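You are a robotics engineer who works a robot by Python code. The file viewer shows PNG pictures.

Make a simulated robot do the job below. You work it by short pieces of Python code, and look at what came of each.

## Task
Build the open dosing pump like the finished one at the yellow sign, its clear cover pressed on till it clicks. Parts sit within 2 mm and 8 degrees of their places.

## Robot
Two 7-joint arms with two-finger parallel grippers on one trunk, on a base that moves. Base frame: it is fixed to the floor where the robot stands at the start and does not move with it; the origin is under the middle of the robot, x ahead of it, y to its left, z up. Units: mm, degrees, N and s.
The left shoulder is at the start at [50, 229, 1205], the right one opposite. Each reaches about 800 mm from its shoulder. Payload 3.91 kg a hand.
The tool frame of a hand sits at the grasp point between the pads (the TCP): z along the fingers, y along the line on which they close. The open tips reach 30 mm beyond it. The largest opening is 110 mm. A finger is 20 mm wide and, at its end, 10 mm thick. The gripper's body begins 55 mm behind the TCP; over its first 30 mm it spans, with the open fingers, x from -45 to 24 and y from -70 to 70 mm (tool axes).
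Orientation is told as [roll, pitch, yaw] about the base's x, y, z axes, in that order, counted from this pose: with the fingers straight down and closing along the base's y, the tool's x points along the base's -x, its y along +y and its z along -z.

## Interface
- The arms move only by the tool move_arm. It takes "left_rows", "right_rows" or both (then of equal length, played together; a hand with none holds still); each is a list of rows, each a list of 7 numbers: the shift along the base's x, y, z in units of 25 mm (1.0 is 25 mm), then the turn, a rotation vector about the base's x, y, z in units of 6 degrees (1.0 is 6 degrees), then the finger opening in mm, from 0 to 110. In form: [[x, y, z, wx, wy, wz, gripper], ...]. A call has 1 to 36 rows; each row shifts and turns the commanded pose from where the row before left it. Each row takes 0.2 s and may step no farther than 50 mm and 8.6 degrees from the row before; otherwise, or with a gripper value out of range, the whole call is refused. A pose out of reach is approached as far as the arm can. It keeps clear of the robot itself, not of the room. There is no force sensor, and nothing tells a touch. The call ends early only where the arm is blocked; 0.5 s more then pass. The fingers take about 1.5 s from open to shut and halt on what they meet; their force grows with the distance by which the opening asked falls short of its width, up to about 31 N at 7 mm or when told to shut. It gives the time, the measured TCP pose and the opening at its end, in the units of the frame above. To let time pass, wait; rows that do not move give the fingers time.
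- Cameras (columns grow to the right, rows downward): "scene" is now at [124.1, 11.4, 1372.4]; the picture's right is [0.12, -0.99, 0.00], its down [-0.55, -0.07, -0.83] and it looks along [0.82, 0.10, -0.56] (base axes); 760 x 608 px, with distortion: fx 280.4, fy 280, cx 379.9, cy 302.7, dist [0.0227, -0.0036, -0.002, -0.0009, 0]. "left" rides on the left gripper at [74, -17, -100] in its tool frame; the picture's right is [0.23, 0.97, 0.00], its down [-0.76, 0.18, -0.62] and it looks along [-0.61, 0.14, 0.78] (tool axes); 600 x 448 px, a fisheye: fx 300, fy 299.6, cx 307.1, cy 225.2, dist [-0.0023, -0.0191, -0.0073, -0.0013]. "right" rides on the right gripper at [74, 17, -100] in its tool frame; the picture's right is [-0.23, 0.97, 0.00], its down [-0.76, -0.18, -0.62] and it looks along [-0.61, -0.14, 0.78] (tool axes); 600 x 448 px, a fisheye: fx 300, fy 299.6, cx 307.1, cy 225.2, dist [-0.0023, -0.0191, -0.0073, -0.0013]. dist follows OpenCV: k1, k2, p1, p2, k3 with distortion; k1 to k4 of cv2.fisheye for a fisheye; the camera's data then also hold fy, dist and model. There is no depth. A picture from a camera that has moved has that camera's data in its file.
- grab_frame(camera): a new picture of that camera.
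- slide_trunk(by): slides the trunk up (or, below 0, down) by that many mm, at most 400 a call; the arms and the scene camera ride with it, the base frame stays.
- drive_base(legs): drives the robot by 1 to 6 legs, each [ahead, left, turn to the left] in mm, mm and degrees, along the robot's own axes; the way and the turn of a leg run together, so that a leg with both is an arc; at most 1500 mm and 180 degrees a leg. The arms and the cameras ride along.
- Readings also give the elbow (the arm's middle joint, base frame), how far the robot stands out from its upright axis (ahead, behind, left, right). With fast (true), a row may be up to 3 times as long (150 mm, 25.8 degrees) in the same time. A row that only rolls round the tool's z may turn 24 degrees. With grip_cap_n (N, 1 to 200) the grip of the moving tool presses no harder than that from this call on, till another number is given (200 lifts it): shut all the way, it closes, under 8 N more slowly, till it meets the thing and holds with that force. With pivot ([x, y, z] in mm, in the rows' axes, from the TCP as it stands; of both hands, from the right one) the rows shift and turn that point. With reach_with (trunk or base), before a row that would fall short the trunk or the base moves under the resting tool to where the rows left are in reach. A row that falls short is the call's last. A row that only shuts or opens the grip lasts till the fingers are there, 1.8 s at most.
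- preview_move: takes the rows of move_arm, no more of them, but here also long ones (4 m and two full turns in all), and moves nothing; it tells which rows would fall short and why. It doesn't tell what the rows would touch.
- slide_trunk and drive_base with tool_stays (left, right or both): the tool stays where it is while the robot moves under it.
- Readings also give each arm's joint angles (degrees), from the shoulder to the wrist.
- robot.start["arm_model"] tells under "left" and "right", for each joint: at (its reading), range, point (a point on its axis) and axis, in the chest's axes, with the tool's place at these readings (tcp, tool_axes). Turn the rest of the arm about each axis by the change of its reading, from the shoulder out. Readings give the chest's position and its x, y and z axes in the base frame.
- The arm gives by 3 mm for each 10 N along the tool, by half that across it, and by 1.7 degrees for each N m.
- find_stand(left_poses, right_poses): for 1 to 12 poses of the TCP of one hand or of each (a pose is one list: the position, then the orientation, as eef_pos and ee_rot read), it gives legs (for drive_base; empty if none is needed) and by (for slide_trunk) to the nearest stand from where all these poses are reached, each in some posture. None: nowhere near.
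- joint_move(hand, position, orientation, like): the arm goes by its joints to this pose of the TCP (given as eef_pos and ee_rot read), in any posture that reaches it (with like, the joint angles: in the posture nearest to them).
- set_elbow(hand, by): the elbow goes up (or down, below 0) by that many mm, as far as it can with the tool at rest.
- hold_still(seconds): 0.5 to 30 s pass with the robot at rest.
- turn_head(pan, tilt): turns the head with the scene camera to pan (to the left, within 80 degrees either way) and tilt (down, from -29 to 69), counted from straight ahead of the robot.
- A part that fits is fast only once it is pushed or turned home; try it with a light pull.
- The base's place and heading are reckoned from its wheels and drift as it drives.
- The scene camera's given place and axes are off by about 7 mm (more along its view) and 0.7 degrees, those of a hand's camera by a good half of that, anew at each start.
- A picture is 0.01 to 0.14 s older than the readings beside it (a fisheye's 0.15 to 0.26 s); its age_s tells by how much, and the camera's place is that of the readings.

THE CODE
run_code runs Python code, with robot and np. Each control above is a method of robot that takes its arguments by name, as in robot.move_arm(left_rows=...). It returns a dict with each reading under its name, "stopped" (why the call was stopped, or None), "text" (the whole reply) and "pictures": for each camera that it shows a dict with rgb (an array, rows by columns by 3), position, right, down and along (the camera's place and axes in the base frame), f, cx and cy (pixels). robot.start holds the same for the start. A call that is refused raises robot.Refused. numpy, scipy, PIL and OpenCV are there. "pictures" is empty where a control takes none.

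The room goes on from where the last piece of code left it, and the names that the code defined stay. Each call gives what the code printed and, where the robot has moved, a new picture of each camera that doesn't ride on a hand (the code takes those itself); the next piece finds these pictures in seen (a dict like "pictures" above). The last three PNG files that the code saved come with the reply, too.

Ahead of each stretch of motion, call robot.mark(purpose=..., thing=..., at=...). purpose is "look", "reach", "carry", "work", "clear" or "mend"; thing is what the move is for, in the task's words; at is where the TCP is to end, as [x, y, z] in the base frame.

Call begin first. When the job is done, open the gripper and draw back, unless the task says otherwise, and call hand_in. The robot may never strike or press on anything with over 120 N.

Request:
begin()

```text
The code runs in /workdir/runs/start0.
time: 0.0
left_eef_pos: [355.4, 305.6, 1156.9]
left_ee_rot: [-0.1, 0.1, 0.0]
left_opening: 109.9
left_joint angles: [-17.2, 121.8, 31.3, 118.5, 121.7, -84.8, 40.5]
left_elbow: [117.2, 489.0, 1364.6]
right_eef_pos: [408.2, -79.5, 1197.3]
right_ee_rot: [0.0, -0.1, -0.1]
right_opening: 110.2
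right_joint angles: [127.0, 26.7, -102.9, 98.4, -57.0, 90.3, -112.0]
right_elbow: [280.1, -350.6, 1371.9]
trunk travel left (down, up): [-425.0, 78.0]
robot x, y, heading: [1.0, -2.5, -0.1]
stands out: [454.0, 295.0, 561.0, 414.0]
chest position: [0.6, -0.2, 1204.5]
chest axes: [[1.0, 0.0, 0.0], [0.0, 1.0, 0.0], [0.0, 0.0, 1.0]]
head pan, tilt: [6.8, 33.8]
at 0 s; pictures: scene
```

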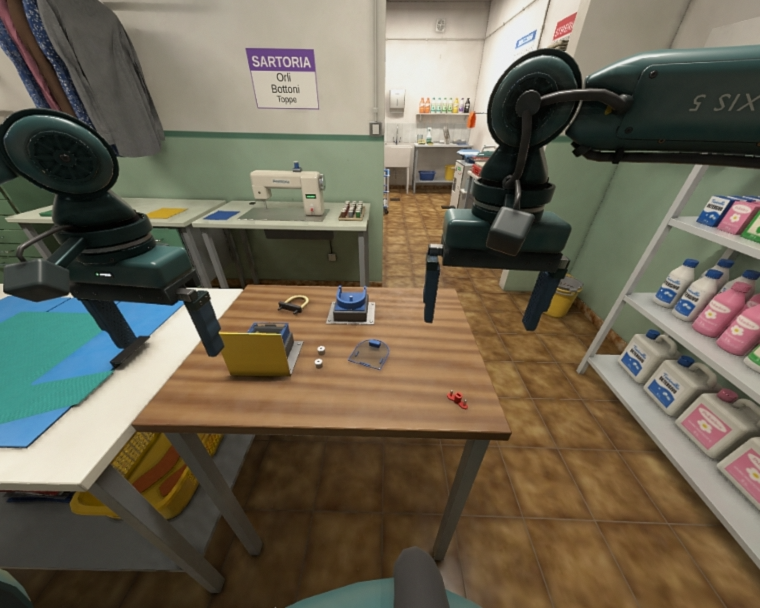

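```python
from PIL import Image
import cv2, json
print(robot.start.keys())
print(robot.start['text'] if 'text' in robot.start else '')
print(robot.start['arm_model'])
def save(p,name,scale=1,box=None):
    im=Image.fromarray(p['rgb'])
    if box: im=im.crop(box)
    if scale!=1: im=im.resize((int(im.width*scale),int(im.height*scale)),Image.LANCZOS)
    im.save(name)
s=robot.grab_frame(camera='scene'); l=robot.grab_frame(camera='left'); r=robot.grab_frame(camera='right')
print(s.keys(), s['pictures'].keys())
S0=s['pictures']['scene'];L0=l['pictures']['left'];R0=r['pictures']['right']
for p in (S0,L0,R0): print({k:v for k,v in p.items() if k!='rgb'})
save(S0,'s.png',4,(200,270,490,430)); save(L0,'l.png',2); save(R0,'r.png',2)
```

```text
dict_keys(['stopped', 'text', 'time', 'left_eef_pos', 'left_ee_rot', 'left_opening', 'left_joint angles', 'left_elbow', 'right_eef_pos', 'right_ee_rot', 'right_opening', 'right_joint angles', 'right_elbow', 'trunk travel left (down, up)', 'robot x, y, heading', 'stands out', 'chest position', 'chest axes', 'head pan, tilt', 'pictures', 'arm_model'])
time: 0.0
left_eef_pos: [355.4, 305.6, 1156.9]
left_ee_rot: [-0.1, 0.1, 0.0]
left_opening: 109.9
left_joint angles: [-17.2, 121.8, 31.3, 118.5, 121.7, -84.8, 40.5]
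left_elbow: [117.2, 489.0, 1364.6]
right_eef_pos: [408.2, -79.5, 1197.3]
right_ee_rot: [0.0, -0.1, -0.1]
right_opening: 110.2
right_joint angles: [127.0, 26.7, -102.9, 98.4, -57.0, 90.3, -112.0]
right_elbow: [280.1, -350.6, 1371.9]
trunk travel left (down, up): [-425.0, 78.0]
robot x, y, heading: [1.0, -2.5, -0.1]
stands out: [454.0, 295.0, 561.0, 414.0]
chest position: [0.6, -0.2, 1204.5]
chest axes: [[1.0, 0.0, 0.0], [0.0, 1.0, 0.0], [0.0, 0.0, 1.0]]
head pan, tilt: [6.8, 33.8]
{'left': {'at': [-17.15, 121.84, 31.33, 118.54, 121.74, -84.76, 40.54], 'range': [[-66.0, 170.0], [-23.0, 147.0], [-147.0, 147.0], [2.0, 144.0], [-164.0, 164.0], [-115.0, 115.0], [-172.0, 172.0]], 'point': [[50.0, 164.6, 0.0], [50.0, 229.0, 0.0], [64.5, 308.0, 46.9], [117.1, 486.9, 159.7], [201.6, 437.1, 161.4], [356.1, 305.1, 142.8], [356.1, 305.1, 87.8]], 'axis': [[0.0, -1.0, 0.0], [0.9555, 0.0, -0.2949], [-0.1555, -0.8496, -0.504], [0.2829, 0.4505, -0.8467], [-0.7571, 0.6469, 0.0912], [-0.6496, -0.7603, -0.0003], [-0.0003, -0.0002, 1.0]], 'slides': [False, False, False, False, False, False, False], 'tcp': [356.1, 305.2, -47.2], 'tool_axes': [[-1.0, -0.0005, -0.0003], [-0.0005, 1.0, 0.0002], [0.0003, 0.0002, -1.0]]}, 'right': {'at': [127.02, 26.74, -102.92, 98.36, -57.04, 90.34, -112.01], 'range': [[-66.0, 170.0], [-23.0, 147.0], [-147.0, 147.0], [2.0, 144.0], [-164.0, 164.0], [-115.0, 115.0], [-172.0, 172.0]], 'point': [[50.0, -164.6, 0.0], [50.0, -229.0, 0.0], [116.3, -270.8, 50.0], [280.7, -351.1, 168.4], [332.4, -268.5, 179.9], [409.1, -79.4, 181.2], [409.1, -79.4, 126.2]], 'axis': [[0.0, -1.0, 0.0], [0.6021, 0.0, -0.7984], [0.7131, -0.4499, 0.5377], [-0.5065, 0.1997, 0.8388], [0.376, 0.9266, 0.0064], [-0.9266, 0.376, -0.0004], [0.0006, 0.0003, -1.0]], 'slides': [False, False, False, False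, False, False, False], 'tcp': [409.2, -79.4, -8.8], 'tool_axes': [[-1.0, 0.0014, -0.0006], [0.0014, 1.0, 0.0003], [0.0006, 0.0003, -1.0]]}}
dict_keys(['stopped', 'text', 'taken', 'pictures']) dict_keys(['scene'])
{'position': array([ 124.1,   11.4, 1372.4]), 'right': array([ 0.1192, -0.9929,  0.    ]), 'down': array([-0.5527, -0.0664, -0.8307]), 'along': array([ 0.8248,  0.099 , -0.5567]), 'f': 280.4, 'cx': 379.9, 'cy': 302.7, 'fy': 280.0, 'dist': array([ 0.0227, -0.0036, -0.002 , -0.0009,  0.    ]), 'model': 'radial', 'age_s': 0.036}
{'position': array([ 281.4,  287.1, 1257.1]), 'right': array([-2.290e-01,  9.734e-01, -6.000e-04]), 'down': array([0.7605, 0.1792, 0.6241]), 'along': array([ 0.6077,  0.1424, -0.7813]), 'f': 300.0, 'cx': 307.1, 'cy': 225.2, 'fy': 299.6, 'dist': array([-0.0023, -0.0191, -0.0073, -0.0013]), 'model': 'fisheye', 'age_s': 0.174}
{'position': array([ 335.8,  -63.4, 1297.5]), 'right': array([2.288e-01, 9.734e-01, 1.000e-04]), 'down': array([ 0.761 , -0.179 ,  0.6235]), 'along': array([ 0.607 , -0.1426, -0.7817]), 'f': 300.0, 'cx': 307.1, 'cy': 225.2, 'fy': 299.6, 'dist': array([-0.0023, -0.0191, -0.0073, -0.0013]), 'model': 'fisheye', 'age_s': 0.178}
at 0 s; pictures: s.png, l.png, r.png
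```

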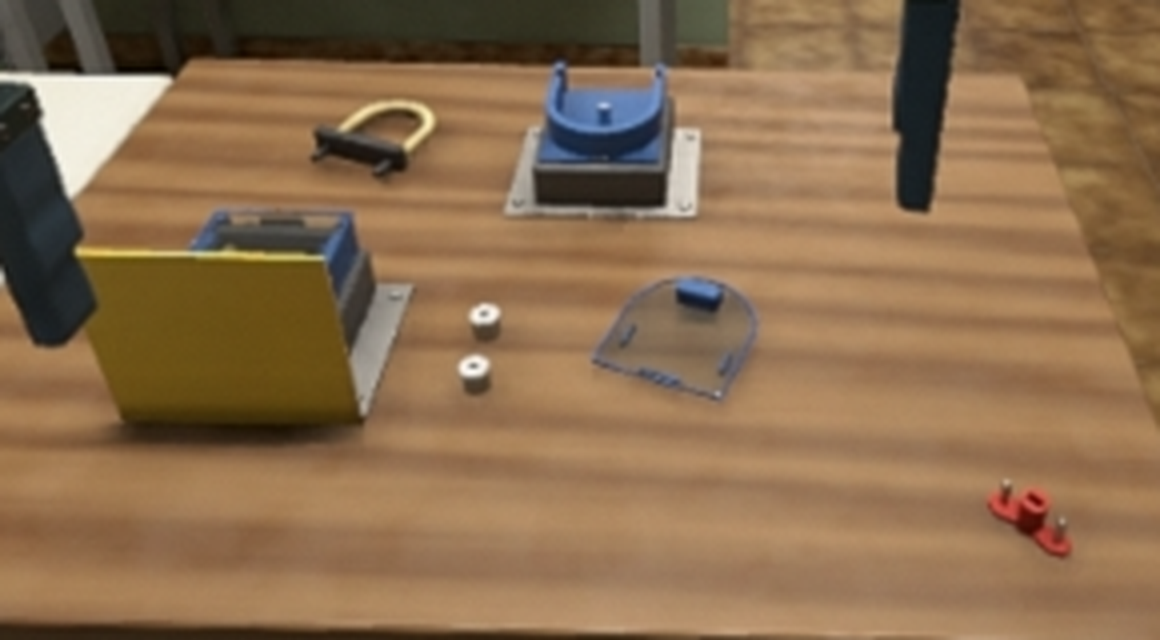

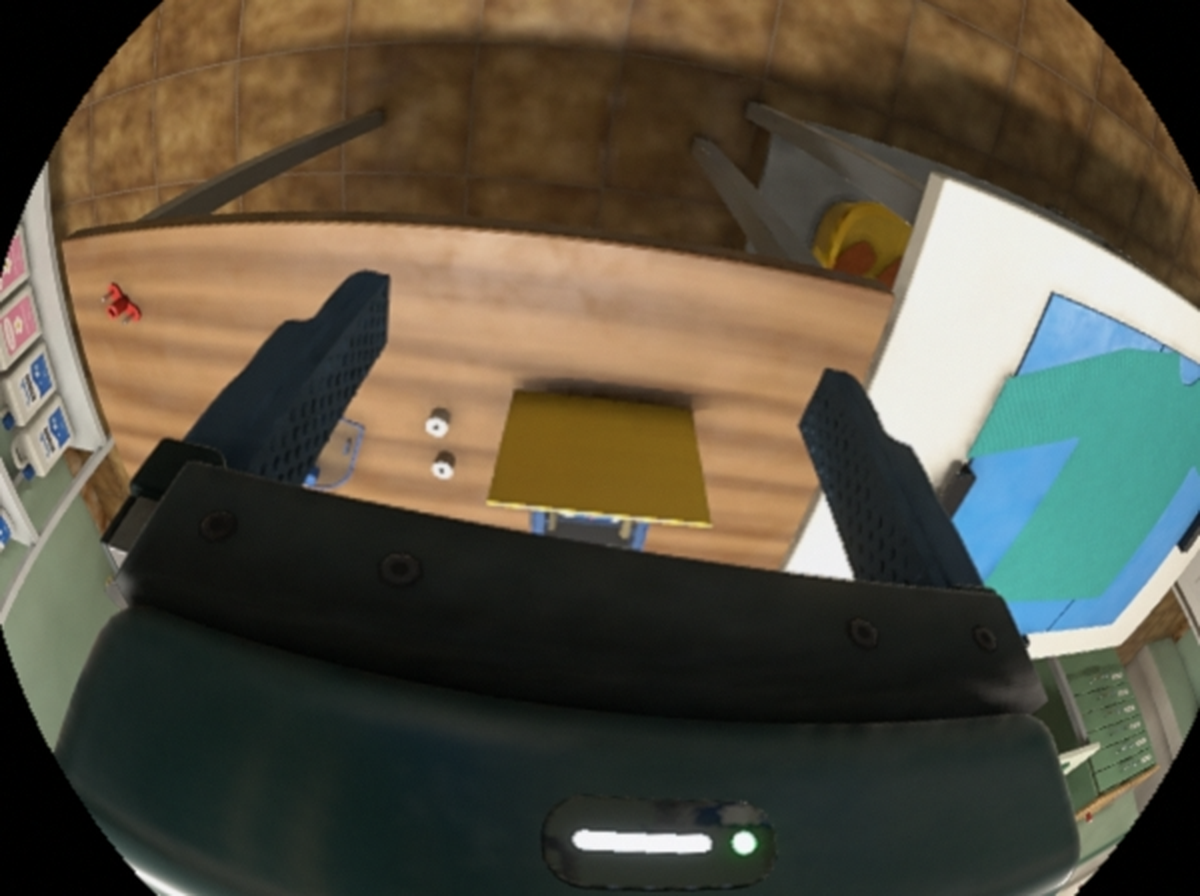

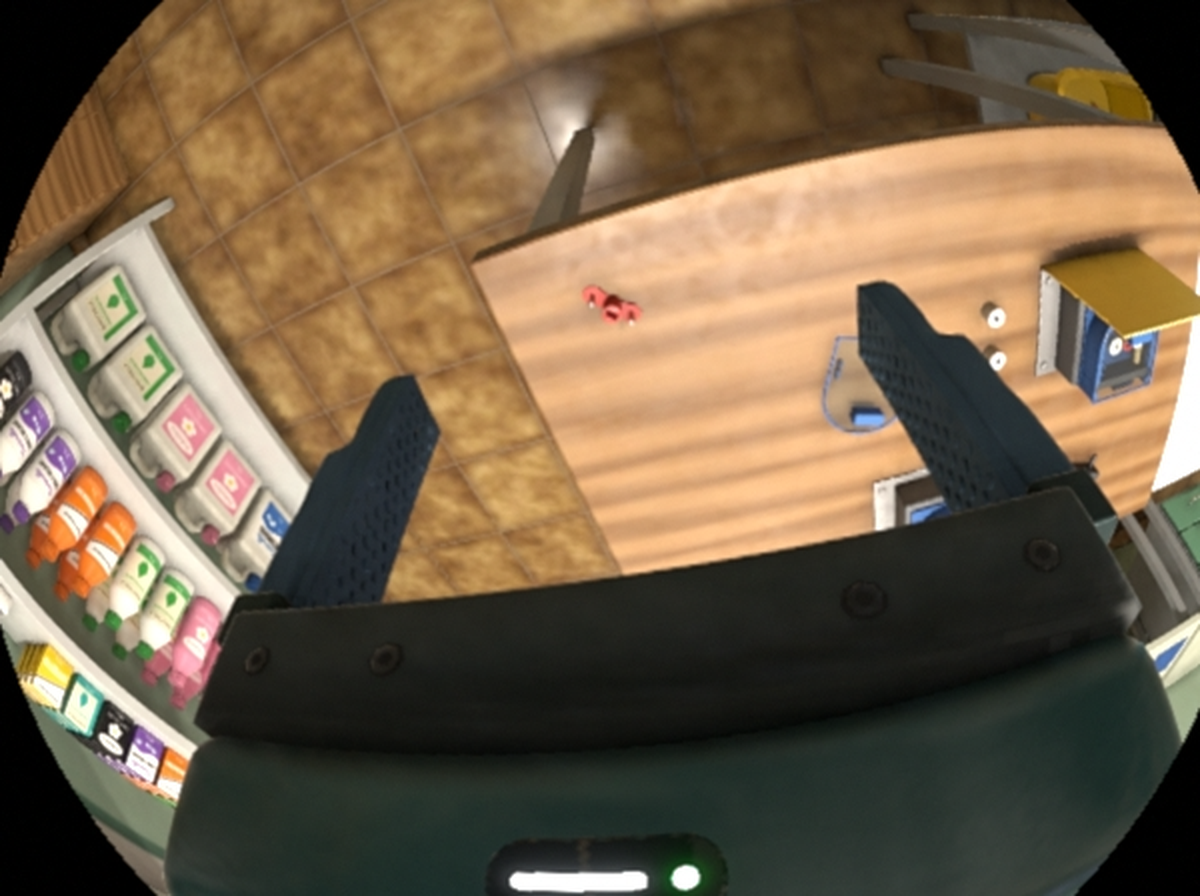

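```python
from scipy.spatial.transform import Rotation as Rot
from scipy.optimize import least_squares
def KD(p): return np.array([[p['f'],0,p['cx']],[0,p['fy'],p['cy']],[0,0,1.]]),np.array(p['dist'],float)
def Rc(p):
    M=np.stack([p['right'],p['down'],p['along']],1); U,_,V=np.linalg.svd(M); return U@V
def ray(p,uv):
    K,D=KD(p); uv=np.array(uv,float).reshape(-1,1,2)
    n=(cv2.fisheye.undistortPoints(uv,K,D) if p['model']=='fisheye' else cv2.undistortPoints(uv,K,D)).reshape(-1,2)
    d=np.c_[n,np.ones(len(n))]@Rc(p).T
    return d/np.linalg.norm(d,axis=1)[:,None]
def proj(p,X):
    K,D=KD(p); X=(np.array(X,float).reshape(-1,3)-p['position'])@Rc(p)
    if p['model']=='fisheye':
        r=np.hypot(X[:,0],X[:,1]); th=np.arctan2(r,X[:,2]); td=th*(1+D[0]*th**2+D[1]*th**4+D[2]*th**6+D[3]*th**8)
        s=td/np.maximum(r,1e-9); return np.c_[K[0,0]*X[:,0]*s+K[0,2],K[1,1]*X[:,1]*s+K[1,2]]
    return cv2.projectPoints(X.reshape(-1,1,3),np.zeros(3),np.zeros(3),K,D)[0].reshape(-1,2)
def onz(p,uv,z):
    d=ray(p,uv); t=(z-p['position'][2])/d[:,2]; return p['position']+d*t[:,None]
def tri(obs):
    A=np.zeros((3,3));b=np.zeros(3)
    for p,uv in obs:
        d=ray(p,uv)[0]; M=np.eye(3)-np.outer(d,d); A+=M;b+=M@p['position']
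    X=np.linalg.solve(A,b); return X,[np.round(proj(p,X)[0]-uv,1) for p,uv in obs]
np.set_printoptions(precision=1,suppress=True)
def sc(u,v): return (200+(u+.5)/4-.5,270+(v+.5)/4-.5)
def h(u,v): return ((u+.5)/2-.5,(v+.5)/2-.5)
print('rol1',tri([(S0,sc(474,366)),(L0,h(436,427)),(R0,h(996,318))]))
print('rol2',tri([(S0,sc(485,314)),(L0,h(443,470)),(R0,h(997,361))]))
print('rotor',tri([(S0,sc(1035,499)),(L0,h(112,306)),(R0,h(612,312))]))
print('corner',tri([(S0,(511,433)),(L0,h(63,240)),(R0,h(473,262))]))
print('sign',tri([(S0,sc(324,258)),(L0,h(488,502)),(R0,h(1125,336))]))
print('signbot',tri([(S0,sc(362,423)),(L0,h(514,391)),(R0,h(1044,267))]))
print('knob',tri([(S0,sc(700,288)),(R0,h(868,420))]))
save(R0,'r.png',6,(480,110,600,250))
```

```text
rol1 (array([581.1, 212.9, 887.3]), [array([ 0.4, -0.9]), array([0.5, 1.8]), array([-0.8, -2.7])])
rol2 (array([627. , 220.5, 885.8]), [array([ 0.3, -0.8]), array([0.4, 1.8]), array([-0.9, -2.7])])
rotor (array([ 516.1, -107.3,  891.9]), [array([1.3, 0.5]), array([0. , 3.5]), array([ 0.3, -3.7])])
corner (array([ 460.8, -203.2,  866.2]), [array([ 1.5, -0.4]), array([0.3, 1.7]), array([ 0.4, -2.8])])
sign (array([543.2, 269. , 997.6]), [array([-0.6, -1.2]), array([-0.1,  2.2]), array([-1.8, -3. ])])
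signbot (array([541.1, 269.4, 876.9]), [array([-0.3, -1.4]), array([0.2, 1.9]), array([-1.7, -3. ])])
knob (array([682. ,  93.9, 871.9]), [array([-0.5, -0.7]), array([-1. , -0.8])])
at 0 s; pictures: r.png
```

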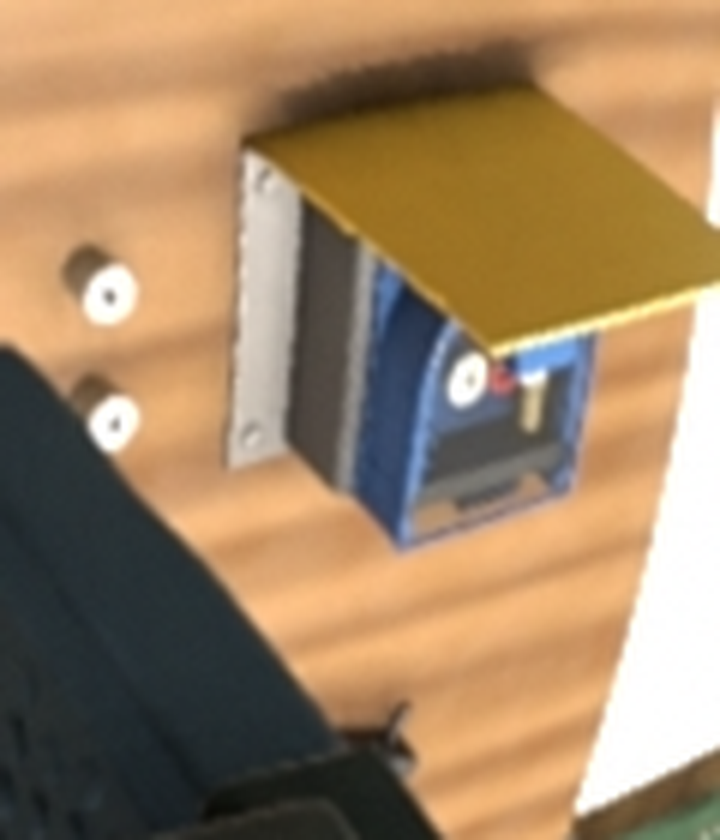

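```python
ZT=868
for n,uv,z in [('tabFL',(133,424),ZT),('tabFR',(511,433),ZT),('tabBL',(246,285),ZT),('tabBR',(456,289),ZT),
 ('plateFL',sc(505,212),ZT+3),('plateFR',sc(696,213),ZT+3),('plateBL',sc(530,128),ZT+3),('plateBR',sc(700,129),ZT+3),
 ('splateBR',sc(413,286),ZT+3),('splateFR',sc(367,415),ZT+3),
 ('barL',sc(316,133),ZT+18),('barR',sc(404,153),ZT+18),('loop',sc(410,103),ZT+10),
 ('covL',sc(594,358),ZT+4),('covR',sc(721,399),ZT+4),('covtop',sc(705,278),ZT+4),('knob',sc(700,288),ZT+15),
 ('shaft',sc(604,106),ZT+65)]:
    print(n,onz(S0,uv,z)[0])
save(S0,'s.png',10,(270,275,390,335))
save(S0,'s2.png',10,(300,330,400,380))
```

```text
tabFL [392.7 525.2 868. ]
tabFR [ 458.5 -199.3  868. ]
tabBL [926. 585. 868.]
tabBR [ 987.9 -151.7  868. ]
plateFL [744.9 243.7 871. ]
plateFR [760.3 106.1 871. ]
plateBL [854.7 254.4 871. ]
plateBR [869.7 118.  871. ]
splateBR [659.7 282.1 871. ]
splateFR [548.3 269.7 871. ]
barL [805.9 409.5 886. ]
barR [788.  332.6 886. ]
loop [868.9 358.2 878. ]
covL [607.8 148.3 872. ]
covR [583.8  66.6 872. ]
covtop [689.5  90.1 872. ]
knob [667.   90.3 883. ]
shaft [799.1 178.4 933. ]
at 0 s; pictures: s.png, s2.png
```

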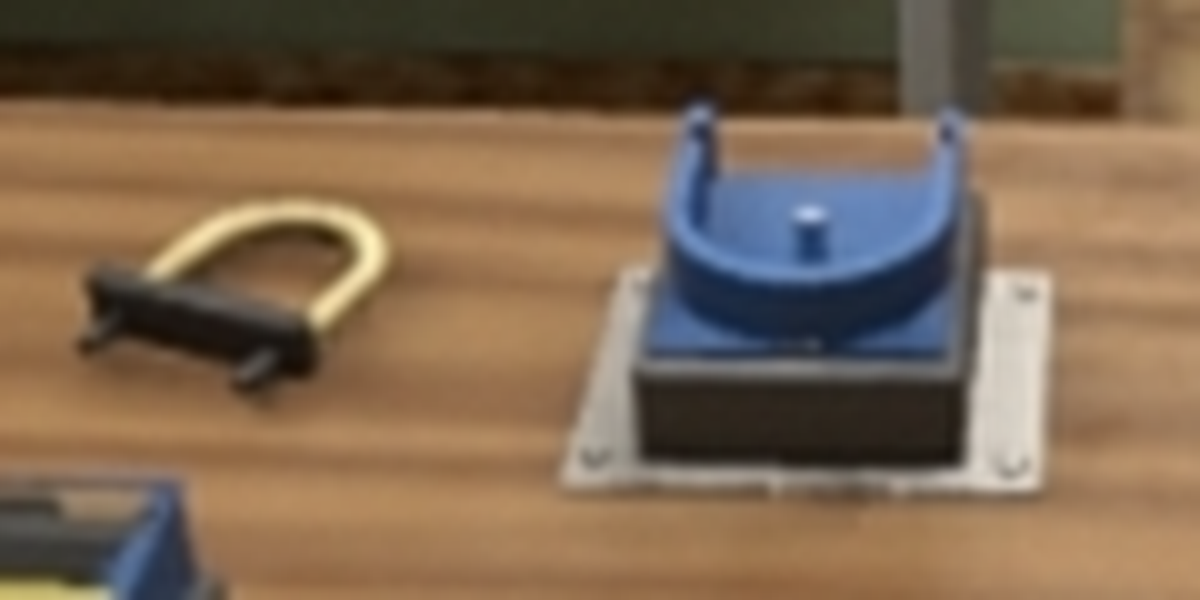

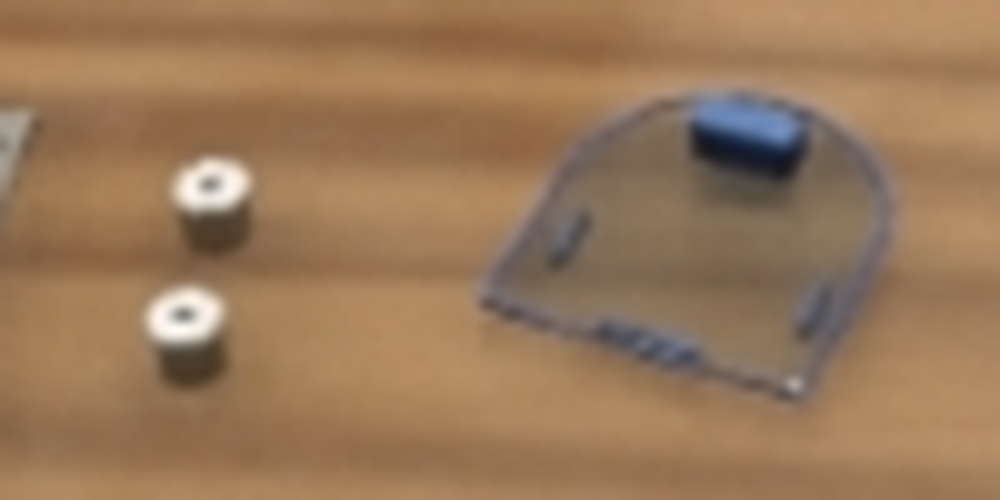

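```python
print(robot.find_stand(left_poses=[[800,370,895,0,0,-13],[835,185,950,0,0,6],[581,213,900,0,0,0]], right_poses=[[516,-107,900,0,0,0],[805,180,960,0,0,6],[667,90,900,0,0,-16]])['text'])
print(robot.find_stand(left_poses=[[800,370,895,0,0,77],[835,185,950,0,0,-84],[581,213,900,0,0,0],[805,180,1050,0,0,6]])['text'])
print(robot.find_stand(right_poses=[[516,-107,900,0,0,0],[805,180,960,0,0,6],[667,90,900,0,0,-16],[805,180,1050,0,0,6]])['text'])
for uv in [(415,548),(350,583),(290,605),(480,605),(395,578),(440,578)]:
    print(uv,[onz(S0,uv,z)[0] for z in (1250,900,300)])
save(S0,'s.png',3,(230,480,560,608))
```

```text
legs: None
by: None
legs: [[225.0, 75.0, 0.0], [0.0, 0.0, -30.0]]
by: 0.0
legs: [[225.0, 225.0, 0.0], [0.0, 0.0, 30.0]]
by: 0.0
(415, 548) [array([ 158.6,    3.5, 1250. ]), array([257.3, -19. , 900. ]), array([426.4, -57.5, 300. ])]
(350, 583) [array([ 147.8,   23.6, 1250. ]), array([215.4,  58.3, 900. ]), array([331.4, 117.9, 300. ])]
(290, 605) [array([ 141.1,   40.3, 1250. ]), array([189.9, 123. , 900. ]), array([273.4, 264.7, 300. ])]
(480, 605) [array([ 147.8,  -15.9, 1250. ]), array([215.7, -93.9, 900. ]), array([ 332. , -227.6,  300. ])]
(395, 578) [array([ 150.5,    9.7, 1250. ]), array([226.1,   4.8, 900. ]), array([355.6,  -3.6, 300. ])]
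(440, 578) [array([ 152.2,   -4.4, 1250. ]), array([232.7, -49.6, 900. ]), array([ 370.6, -127.1,  300. ])]
at 0 s; pictures: scene, s.png
```

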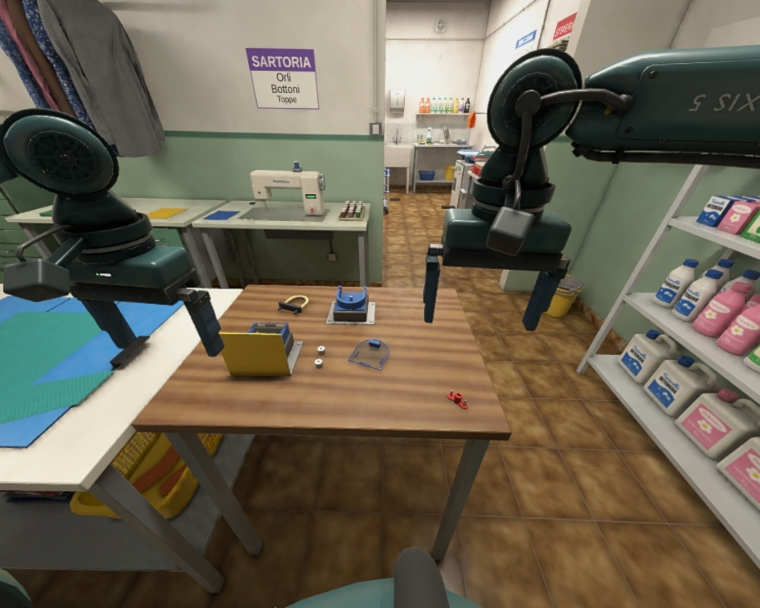

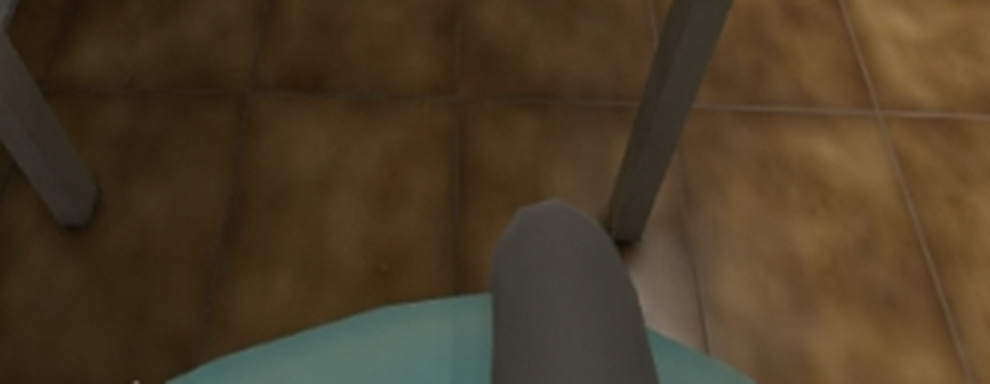

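```python
for n,uv in [('FRleg',(438,558)),('FLleg',(255,553)),('whiteleg',(215,592))]:
    print(n,onz(S0,uv,0)[0])
print('L',onz(L0,h(380,116),0),onz(L0,h(752,108),0),onz(L0,h(700,145),0))
print('R',onz(R0,h(585,132),0),onz(R0,h(912,20),0),onz(R0,h(885,66),0))
for z in (1100,900,800,700):
    rows=[[ (350-408.2)/25,(-20+79.5)/25,(z-1197.3)/25,0,0,0,0]]+[[-20/25,0,0,0,0,0,0]]*14
    try:
        r=robot.preview_move(right_rows=rows); print(z,r['text'])
    except Exception as e: print(z,e)
```

```text
FRleg [ 492.7 -161.7    0. ]
FLleg [427.7 517.    0. ]
whiteleg [315.9 602.    0. ]
L [[ 495.9 -168.8    0. ]] [[328.  583.2   0. ]] [[437.8 502.5   0. ]]
R [[ 498.8 -165.3    0. ]] [[330.9 596.9   0. ]] [[443.  509.5   0. ]]
1100 right hand would fall short: row 7, 8, 9, 10, 11, 12, 13, 14, 15 (row 7: the arm would meet the robot's body; short by 10.0 mm and 0.0 degrees; no clear posture reaches the last pose from here; it does with the base -200.0 mm ahead and 0.0 to the left; with reach_with the robot looks for a place from which the rows are in reach)
900 right hand would fall short: row 9, 10, 11, 12, 13, 14, 15 (row 9: the arm would meet the robot's body; short by 17.0 mm and 0.0 degrees; no clear posture reaches the last pose from here; it does with the base -200.0 mm ahead and 0.0 to the left; with reach_with the robot looks for a place from which the rows are in reach)
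800 right hand would fall short: row 9, 10, 11, 12, 13, 14, 15 (row 9: the arm would meet the robot's body; short by 18.0 mm and 0.0 degrees; no clear posture reaches the last pose from here; it does with the base -141.0 mm ahead and 141.0 to the left; with reach_with the robot looks for a place from which the rows are in reach)
700 right hand would fall short: row 9, 10, 11, 12, 13, 14, 15 (row 9: the arm would meet the robot's body; short by 17.0 mm and 0.0 degrees; no clear posture reaches the last pose from here; it does with the base -141.0 mm ahead and 141.0 to the left; with reach_with the robot looks for a place from which the rows are in reach)
at 0 s; pictures: scene
```

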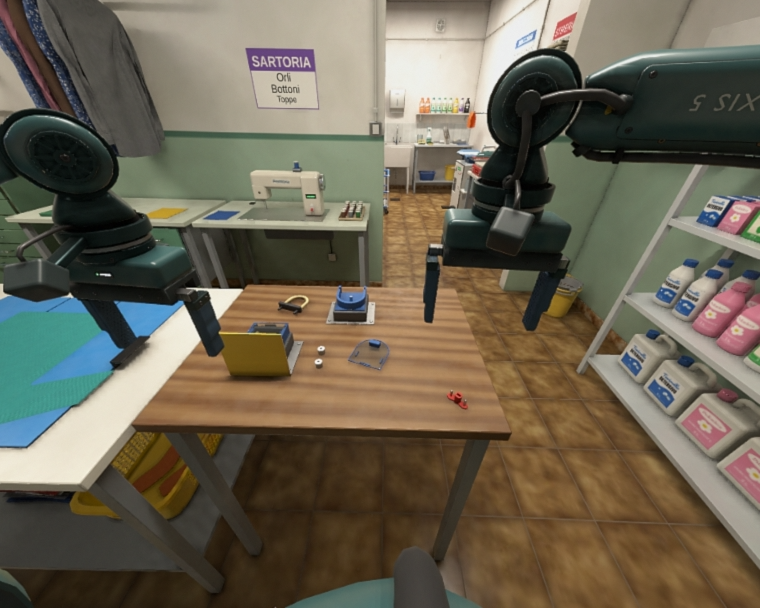

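```python
AM=robot.start['arm_model']
R0tool=np.diag([-1.,1,-1])
def Rtool(rpy): return Rot.from_euler('xyz',rpy,degrees=True).as_matrix()@R0tool
def rpy_of(R): return Rot.from_matrix(R@R0tool.T).as_euler('xyz',degrees=True)
def fk(hand,q):
    m=AM[hand]; R=np.eye(3); t=np.zeros(3); pts=[]
    for i in range(7):
        a=np.array(m['axis'][i]);a/=np.linalg.norm(a); p=np.array(m['point'][i])
        pts.append(R@p+t)
        Ri=Rot.from_rotvec(a*np.radians(q[i]-m['at'][i])).as_matrix()
        t=t+R@(p-Ri@p); R=R@Ri
    return R@np.array(m['tcp'])+t, R@np.array(m['tool_axes']).T, pts
def ik(hand,pos,rpy,stand,q0=None,zc=1204.5):
    Rb=Rot.from_euler('z',stand[2],degrees=True).as_matrix()
    p=Rb.T@(np.array(pos,float)-[stand[0],stand[1],zc]); R=Rb.T@Rtool(rpy)
    m=AM[hand]; rg=np.array(m['range']); q0=np.array(m['at'] if q0 is None else q0,float)
    def f(q):
        P,RR,_=fk(hand,q); return np.r_[P-p,200*Rot.from_matrix(RR@R.T).as_rotvec(),0.01*(q-q0)]
    s=least_squares(f,np.clip(q0,rg[:,0]+3,rg[:,1]-3),bounds=(rg[:,0]+2,rg[:,1]-2))
    return s.x,np.linalg.norm(s.fun[:6])
st=(270,155,5)
for hand,pos,rpy in [('right',[516,-107,905],[0,0,0]),('right',[516,-107,905],[0,0,40]),('right',[516,-107,905],[0,0,-60]),('right',[805,180,960],[0,0,6]),('right',[805,180,960],[0,0,96]),('right',[667,90,900],[0,0,74]),('right',[775,178,980],[0,0,-84]),
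   ('left',[800,370,900],[0,0,77]),('left',[840,185,960],[0,0,-84]),('left',[800,370,900],[0,0,-103]),('left',[840,185,960],[0,0,96]),('left',[581,213,905],[0,0,0]),('left',[805,180,960],[0,0,6]),('left',[660,360,1020],[0,0,0])]:
    q,e=ik(hand,pos,rpy,st); print(hand,pos,rpy,q,round(e,1))
```

```text
right [516, -107, 905] [0, 0, 0] [ 111.3   79.3 -145.   142.  -111.8   67.1 -110.3] 19.7
right [516, -107, 905] [0, 0, 40] [ 111.3   79.3 -145.   142.  -111.8   67.1 -150.4] 19.7
right [516, -107, 905] [0, 0, -60] [ 111.3   79.3 -145.   142.  -111.8   67.1  -50.3] 19.7
right [805, 180, 960] [0, 0, 6] [  98.1    6.8 -115.1   67.2  -72.5   71.4 -125.3] 0.0
right [805, 180, 960] [0, 0, 96] [ 115.     3.1 -137.3   95.3  -90.    40.8 -170. ] 89.4
right [667, 90, 900] [0, 0, 74] [  98.8   27.1 -122.4  110.4  -92.4   60.8 -167.4] 0.0
right [775, 178, 980] [0, 0, -84] [ 108.4    6.3 -124.9   77.3  -62.3   64.4  -32.2] 0.0
left [800, 370, 900] [0, 0, 77] [-64.  145.   37.3  98.3 108.7 -39.7 119.4] 84.4
left [840, 185, 960] [0, 0, -84] [-64.  145.   53.6 105.4 103.7 -39.1 -27.3] 176.4
left [800, 370, 900] [0, 0, -103] [-64.  145.   37.3  98.3 108.7 -39.8 -60.6] 84.3
left [840, 185, 960] [0, 0, 96] [-64.  145.   53.6 105.4 103.7 -39.2 152.8] 176.4
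left [581, 213, 905] [0, 0, 0] [-64.  145.   46.2 133.4  85.3 -40.7  87.2] 98.5
left [805, 180, 960] [0, 0, 6] [-64.  145.   54.2 108.7 102.5 -40.4  66.2] 163.1
left [660, 360, 1020] [0, 0, 0] [-52.6 145.   45.1 115.1 111.4 -60.3  57.2] 0.0
at 0 s; pictures: none, as the robot has not moved
```

```python
rng=np.random.default_rng(0)
def ik_all(hand,pos,rpy,stand,n=14,zc=1204.5):
    rg=np.array(AM[hand]['range']); out=[]
    for i in range(n):
        q,e=ik(hand,pos,rpy,stand,rng.uniform(rg[:,0],rg[:,1]),zc)
        if e<1:
            mg=np.min(np.minimum(q-rg[:,0],rg[:,1]-q)); out.append((round(mg),q,fk(hand,q)[2][3]))
    return sorted(out,key=lambda x:-x[0])
st=(255,165,3)
for hand,pos,rpy in [('right',[516,-107,905],[0,0,-45]),('left',[660,360,1020],[0,0,0]),('left',[800,370,900],[0,0,-103]),('left',[840,185,960],[0,0,96]),('left',[581,213,905],[0,0,0]),('left',[805,180,960],[0,0,6])]:
    print(hand,pos,rpy)
    for o in ik_all(hand,pos,rpy,st)[:5]: print('   ',o)
```

```text
right [516, -107, 905] [0, 0, -45]
left [660, 360, 1020] [0, 0, 0]
    (14, array([  76. ,   45. ,  -72. ,  113.3,  -96.1,  101.1, -116.9]), array([277. , 435. , -50.4]))
    (2, array([  61.8,   39.7,  -54.3,  113.3,   75.7, -113. ,   60.9]), array([ 274.8,  414.7, -107.2]))
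    (2, array([  61.8,   39.7,  -54.3,  113.3,   75.7, -113. ,   60.9]), array([ 274.8,  414.7, -107.2]))
    (2, array([-64. , 138.3,  59.3, 113.3, 103.3, -71.3,  61.2]), array([272.9, 422.3,  97.4]))
left [800, 370, 900] [0, 0, -103]
    (37, array([ 79.7,  28.9, -94.3,  70.8, -95.6,  78.3, 116.9]), array([326.3, 361.3, -51.9]))
    (37, array([ 79.7,  28.9, -94.4,  70.8,  84.4, -78.3, -63.1]), array([326.3, 361.3, -51.6]))
    (34, array([ 77.1,  28.9, -89.8,  70.8,  81.3, -80.6, -63.4]), array([323.9, 361.6, -62.5]))
    (26, array([  94.7,   24.5, -121.5,   70.8,  -75.1,   63.9,  115.6]), array([339. , 342.2,  13.1]))
    (2, array([ 42.8, -13.8,   9.7,  70.8, 162. , 111.8,  69.2]), array([ 269.6,  158.6, -208.2]))
left [840, 185, 960] [0, 0, 96]
    (18, array([  88.6,   -5.5, -102.4,   38.6,   98.7,  -81.3,  136.6]), array([356.5, 180. , -11.9]))
    (18, array([ 83.8,  -5. , -88.8,  38.6,  84.7, -86.2, 136.7]), array([355.3, 182. , -33. ]))
    (17, array([  79.4,   -5.6,  -76.5,   38.6, -107.9,   90.7,  -44.1]), array([352.3, 179.6, -51.8]))
    (16, array([  93.6,   -7.3, -117.3,   38.6,  114.5,  -76. ,  135. ]), array([355.2, 172. ,  10. ]))
    (15, array([  94.3,   -7.7, -119.6,   38.6,  -63. ,   75.2,  -45.4]), array([354.8, 170.4,  13.2]))
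left [581, 213, 905] [0, 0, 0]
    (28, array([  83.5,   21.1, -105. ,  115.7,   76.7,  -77.3,   93.9]), array([343.6, 322.7, -38.8]))
    (17, array([ 60.2,  22.4, -81.7, 115.7,  63.5, -98.2,  86.3]), array([ 306.7,  328.9, -143.6]))
    (6, array([ 119.4,   -2.8, -140.8,  115.7,  -75.1,   33.4,  -86.9]), array([326.9, 201.4, 138.2]))
left [805, 180, 960] [0, 0, 6]
    (23, array([  91.9,    0.3, -106.1,   55.5,  -79.1,   77.9, -123.3]), array([360.1, 211.7,   4.8]))
    (19, array([ 101.5,   -4.4, -126.7,   55.5,  -57.1,   67.6, -127.6]), array([354.1, 189.1,  49.6]))
    (9, array([ 105.9,   -8.4, -137.7,   55.5,  -43.9,   62.9, -131.8]), array([347.1, 170.4,  69.2]))
    (3, array([  57. ,  -15. ,  -27.5,   55.5,   16.3, -111.6,   36.6]), array([ 308.6,  139.7, -147.1]))
    (2, array([  54.5,  -21. ,  -15.8,   55.5,    1.3, -112.6,   29.5]), array([ 295.1,  112.9, -151.5]))
at 0 s; pictures: none, as the robot has not moved
```

```python
save(R0,'r.png',14,(280,132,332,172)); save(S0,'s.png',16,(438,382,478,416)); save(L0,'l.png',14,(40,132,82,172))
print(onz(S0,[sc(1006,483),sc(1061,520),sc(1035,497)],892))
print(onz(S0,[sc(995,502),sc(1065,548)],872))
print(onz(R0,[h(585,291),h(641,315)],872))
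```

```text
[[ 525.4  -90.7  892. ]
 [ 505.4 -116.2  892. ]
 [ 518.2 -104.8  892. ]]
[[ 528.7  -88.   872. ]
 [ 504.1 -121.3  872. ]]
[[ 508.7 -127.3  872. ]
 [ 538.7  -90.   872. ]]
at 0 s; pictures: r.png, s.png, l.png
```

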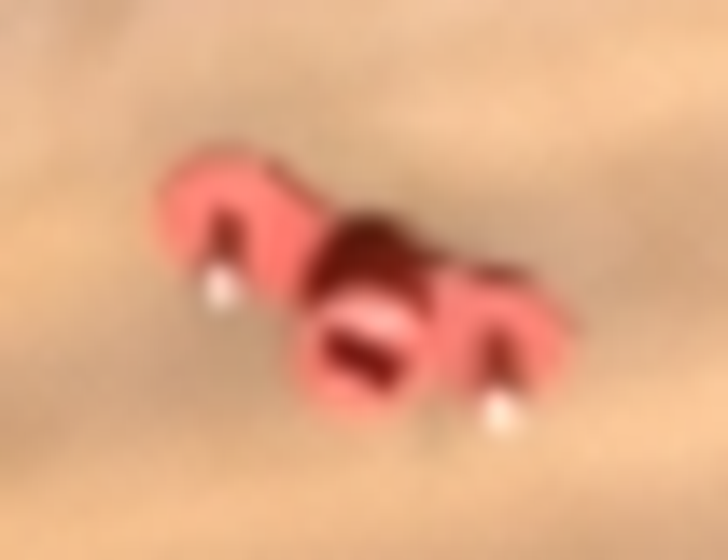

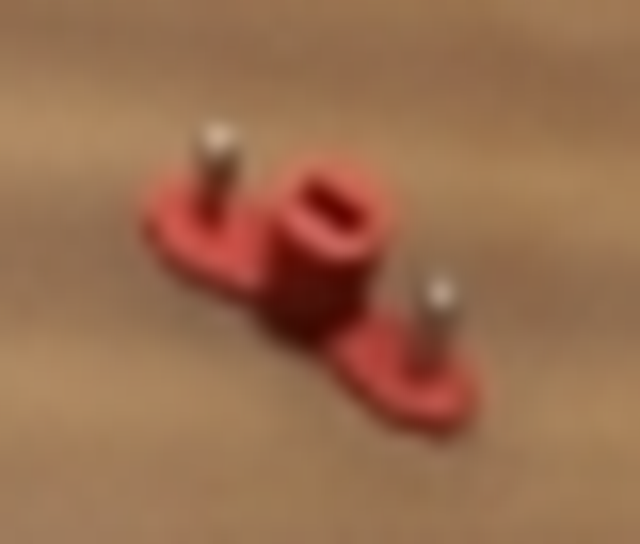

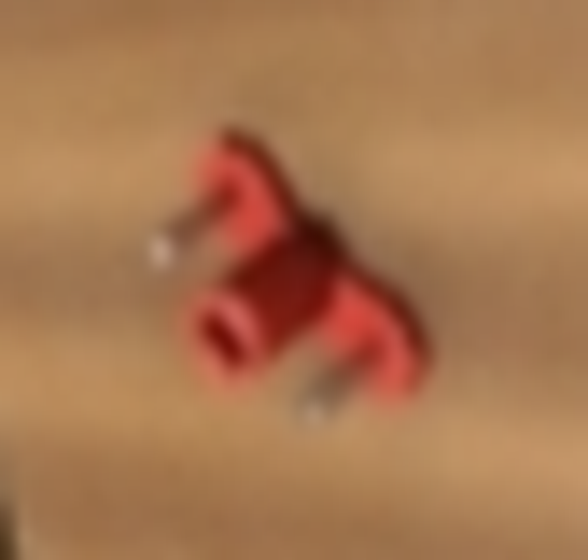

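```python
import pickle
LOG=[]
CMD={'left':[np.array(robot.start['left_eef_pos'],float),Rtool([0,0,0]),110.],'right':[np.array(robot.start['right_eef_pos'],float),Rtool([0,0,0]),110.]}
LAST=robot.start
def rows_for(hand,wps,vmax=40,wmax=8.0,ease=True):
    """wps: list of (pos, R or rpy or rotvec-free, grip); one flowing path"""
    p,R,g=CMD[hand]; P=[np.array(p,float)];RR=[R];G=[g]
    for w in wps:
        P.append(np.array(w[0],float)); r=w[1]
        RR.append(RR[-1] if r is None else (np.array(r) if np.ndim(r)==2 else Rtool(r))); G.append(G[-1] if w[2] is None else w[2])
    T=[max(np.linalg.norm(P[i+1]-P[i])/vmax,np.degrees(Rot.from_matrix(RR[i+1]@RR[i].T).magnitude())/wmax,1e-3) for i in range(len(wps))]
    C=np.r_[0,np.cumsum(T)]; tot=C[-1]
    n=int(np.ceil(tot+(1 if ease and tot>1.5 else 0))); w=np.ones(n)
    if ease and tot>1.5 and n>=3: w[0]=w[-1]=0.5
    s=np.cumsum(w)/w.sum()*tot
    rows=[];pp,pR=P[0],RR[0]
    for x in s:
        i=min(np.searchsorted(C,x-1e-9)-1,len(wps)-1); i=max(i,0); a=min((x-C[i])/T[i],1)
        q=P[i]+a*(P[i+1]-P[i]); Q=Rot.from_rotvec(a*Rot.from_matrix(RR[i+1]@RR[i].T).as_rotvec()).as_matrix()@RR[i]
        rows.append([*((q-pp)/25),*(np.degrees(Rot.from_matrix(Q@pR.T).as_rotvec())/6),float(G[i]+a*(G[i+1]-G[i]))]); pp,pR=q,Q
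    return [[float(v) for v in r] for r in rows],[P[-1],RR[-1],G[-1]]
def report(r,hand):
    global LAST; LAST=r
    print('t',r['time'],'stopped',r['stopped'],hand,r[hand+'_eef_pos'],r[hand+'_ee_rot'],'open',r[hand+'_opening'],'q',r[hand+'_joint angles'],'chest',r['chest position'],'| cmd',CMD[hand][0],rpy_of(CMD[hand][1]))
    if r['stopped']: print(r['text'])
def go(hand,wps,vmax=40,wmax=8.0,ease=True,preview=False,**kw):
    rows,end=rows_for(hand,wps,vmax,wmax,ease)
    if preview:
        print(len(rows),robot.preview_move(**{hand+'_rows':rows})['text']); return
    r=robot.move_arm(**{hand+'_rows':rows},**kw); CMD[hand]=end; report(r,hand); return r
def grip(hand,g,**kw):
    r=robot.move_arm(**{hand+'_rows':[[0,0,0,0,0,0,g]]},**kw); CMD[hand][2]=g; report(r,hand); return r
PIC={'S0':S0,'L0':L0,'R0':R0}
for k,p in PIC.items(): p['rd']={a:b for a,b in robot.start.items() if a not in('pictures','arm_model')}
def snap(cam,name):
    p=robot.grab_frame(camera=cam)['pictures'][cam]; p['rd']={a:b for a,b in LAST.items() if a not in('pictures','arm_model')}
    if cam in CMD: p['cmd']=[np.copy(x) for x in CMD[cam]]
    PIC[name]=p; pickle.dump(PIC,open('pics.pkl','wb')); return p
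go('right',[([470,-94,1050],[0,0,-75],70),([518,-106,960],[0,0,-128],44)],preview=True)
robot.mark(purpose='reach',thing='rotor',at=[518,-106,908])
go('right',[([480,-96,1040],[0,0,-80],70)])
R1=snap('right','R1')
go('right',[([518,-106,960],[0,0,-128],44)])
R2=snap('right','R2')
save(R1,'r1.png',2);save(R2,'r2.png',2)
for p in (R1,R2): print(p['position'],p['age_s'])
```

```text
17 every row is in reach
t 3.0 stopped None right [480.1, -95.7, 1038.6] [0.0, -0.1, -80.2] open 69.7 q [117.3, 21.3, -123.5, 92.4, -63.7, 68.5, -41.3] chest [-0.3, -0.8, 1205.4] | cmd [ 480.  -96. 1040.] [  0.   0. -80.]
t 5.1 stopped None right [519.4, -106.5, 959.1] [-0.1, 0.1, -128.3] open 44.4 q [106.7, 18.1, -126.8, 81.7, -67.3, 62.8, 1.0] chest [-0.2, -0.3, 1203.2] | cmd [ 518. -106.  960.] [   0.    0. -128.]
[ 484.6  -20.6 1140.1] 0.191
[ 577.4  -60.  1060.5] 0.181
at 5 s; pictures: scene, r1.png, r2.png
```

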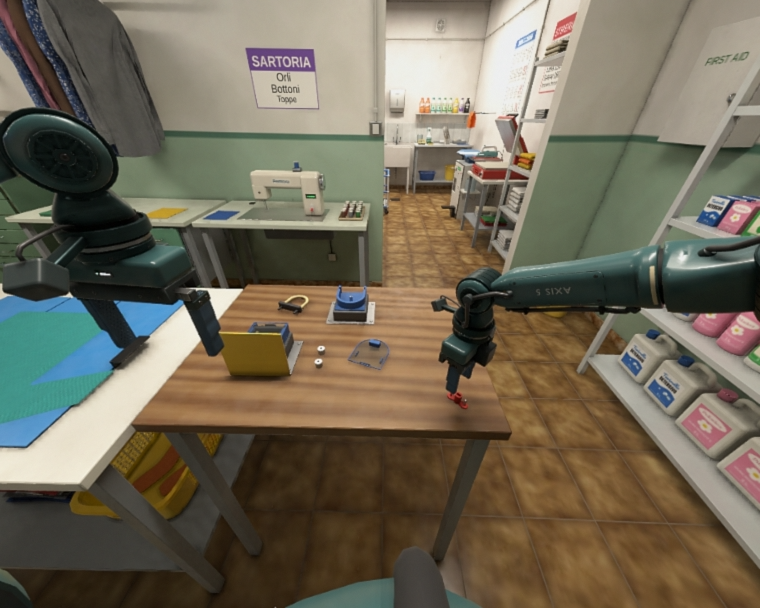

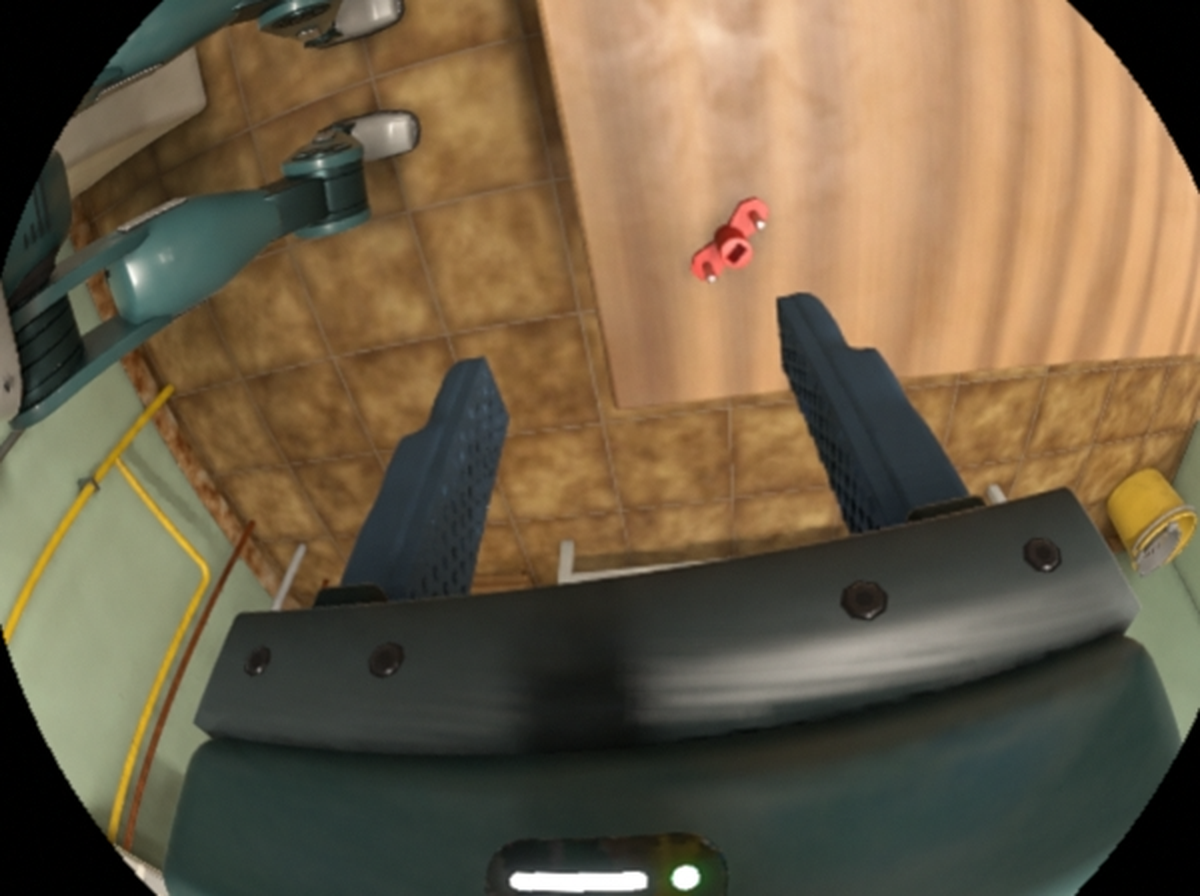

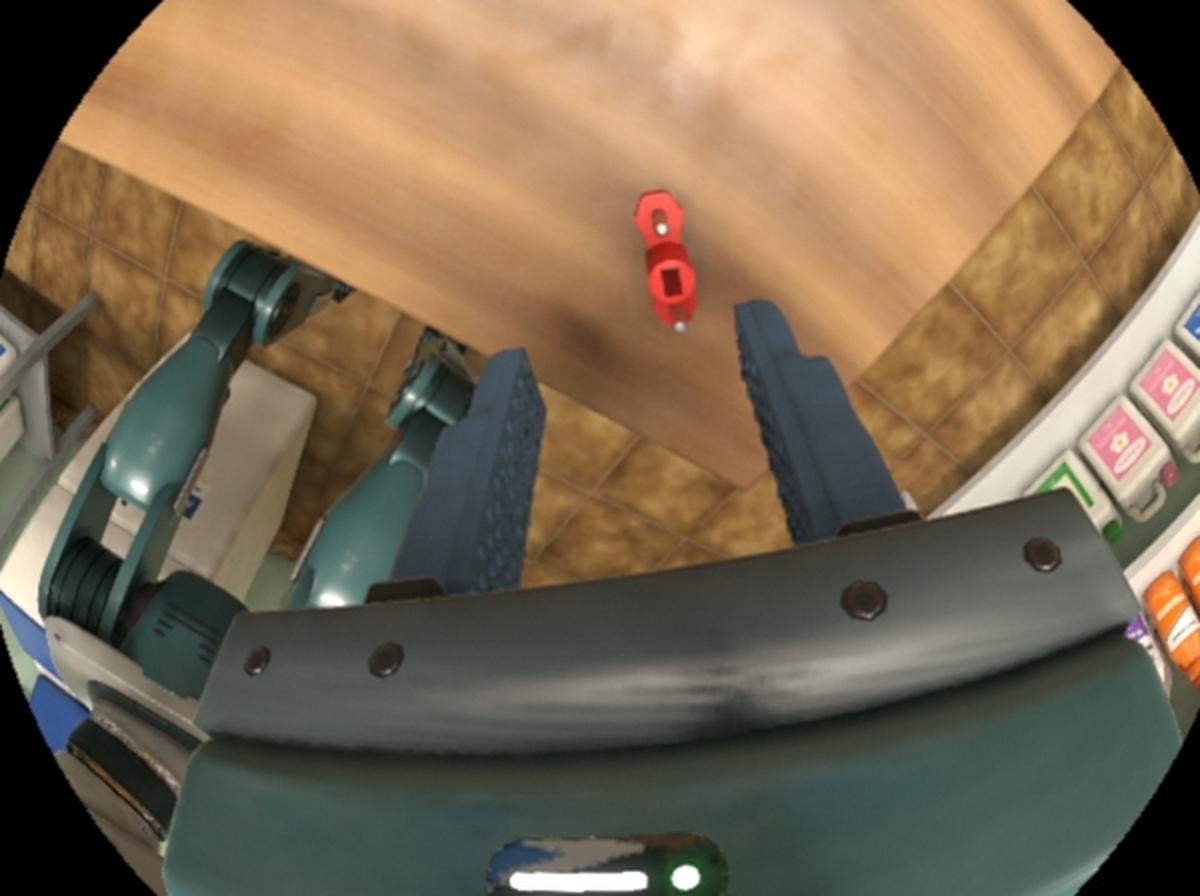

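```python
from PIL import ImageDraw
def zoom(p,box,scale,name=None,pts=None,lines=None,grid=10,gamma=1):
    a=p['rgb']
    if gamma!=1: a=(255*(a/255.)**gamma).astype(np.uint8)
    im=Image.fromarray(a).crop(box); im=im.resize((im.width*scale,im.height*scale),Image.BICUBIC); d=ImageDraw.Draw(im)
    f=lambda u,v:((u-box[0]+.5)*scale-.5,(v-box[1]+.5)*scale-.5)
    if grid:
        for u in range(-(-box[0]//grid)*grid,box[2],grid):
            x,_=f(u,0); d.line([x,0,x,8],fill=(0,255,0)); d.text((x+2,8),str(u),fill=(0,255,0))
        for v in range(-(-box[1]//grid)*grid,box[3],grid):
            _,y=f(0,v); d.line([0,y,8,y],fill=(0,255,0)); d.text((10,y-5),str(v),fill=(0,255,0))
    for q in (pts if pts is not None else []):
        x,y=f(*q); d.line([x-5,y,x+5,y],fill=(0,255,0)); d.line([x,y-5,x,y+5],fill=(0,255,0))
    for L in (lines or []): d.line([f(*q) for q in L],fill=(0,255,0),width=1)
    if name: im.save(name)
    return im
def unz(box,scale,x,y): return ((x+.5)/scale-.5+box[0],(y+.5)/scale-.5+box[1])
def hcat(ims,name):
    W=sum(i.width for i in ims);H=max(i.height for i in ims); o=Image.new('RGB',(W,H)); x=0
    for i in ims: o.paste(i,(x,0)); x+=i.width
    o.save(name)
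zoom(R1,(335,90,395,150),14,'a.png'); zoom(R2,(300,88,370,172),12,'b.png')
for p in (R0,R1,R2):
    rd=p['rd']; P,R,_=fk('right',rd['right_joint angles']); Ca=np.array(rd['chest axes']).T
    Rt=Rtool(rd['right_ee_rot'])
    print('fk',np.array(rd['chest position'])+Ca@P,rpy_of(Ca@R),'rd',rd['right_eef_pos'],rd['right_ee_rot'],'cam in tool',Rt.T@(p['position']-rd['right_eef_pos'])); print(np.round(Rt.T@Rc(p),4).tolist(), rd['chest axes'])
```

```text
fk [ 409.4  -79.1 1195.5] [ 0.  0. -0.] rd [408.2, -79.5, 1197.3] [0.0, -0.1, -0.1] cam in tool [  72.3   16.  -100.3]
[[-0.2271, -0.7624, -0.6059], [0.9739, -0.1776, -0.1415], [0.0003, -0.6222, 0.7828]] [[1.0, 0.0, 0.0], [0.0, 1.0, 0.0], [0.0, 0.0, 1.0]]
fk [ 479.7  -96.5 1038.3] [ -0.1  -0.1 -80.3] rd [480.1, -95.7, 1038.6] [0.0, -0.1, -80.2] cam in tool [  73.1   17.2 -101.6]
[[-0.2285, -0.761, -0.6071], [0.9735, -0.177, -0.1445], [0.0025, -0.6241, 0.7814]] [[1.0, 0.0, 0.0], [0.0, 1.0, 0.0], [0.0, 0.0, 1.0]]
fk [ 518.2 -106.3  957.4] [  -0.    -0.  -128.2] rd [519.4, -106.5, 959.1] [-0.1, 0.1, -128.3] cam in tool [  72.6   16.5 -101.3]
[[-0.2276, -0.7606, -0.608], [0.9737, -0.1801, -0.1392], [-0.0037, -0.6237, 0.7816]] [[1.0, 0.0, 0.0], [0.0, 1.0, 0.0], [0.0, 0.0, 1.0]]
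at 5 s; pictures: a.png, b.png
```

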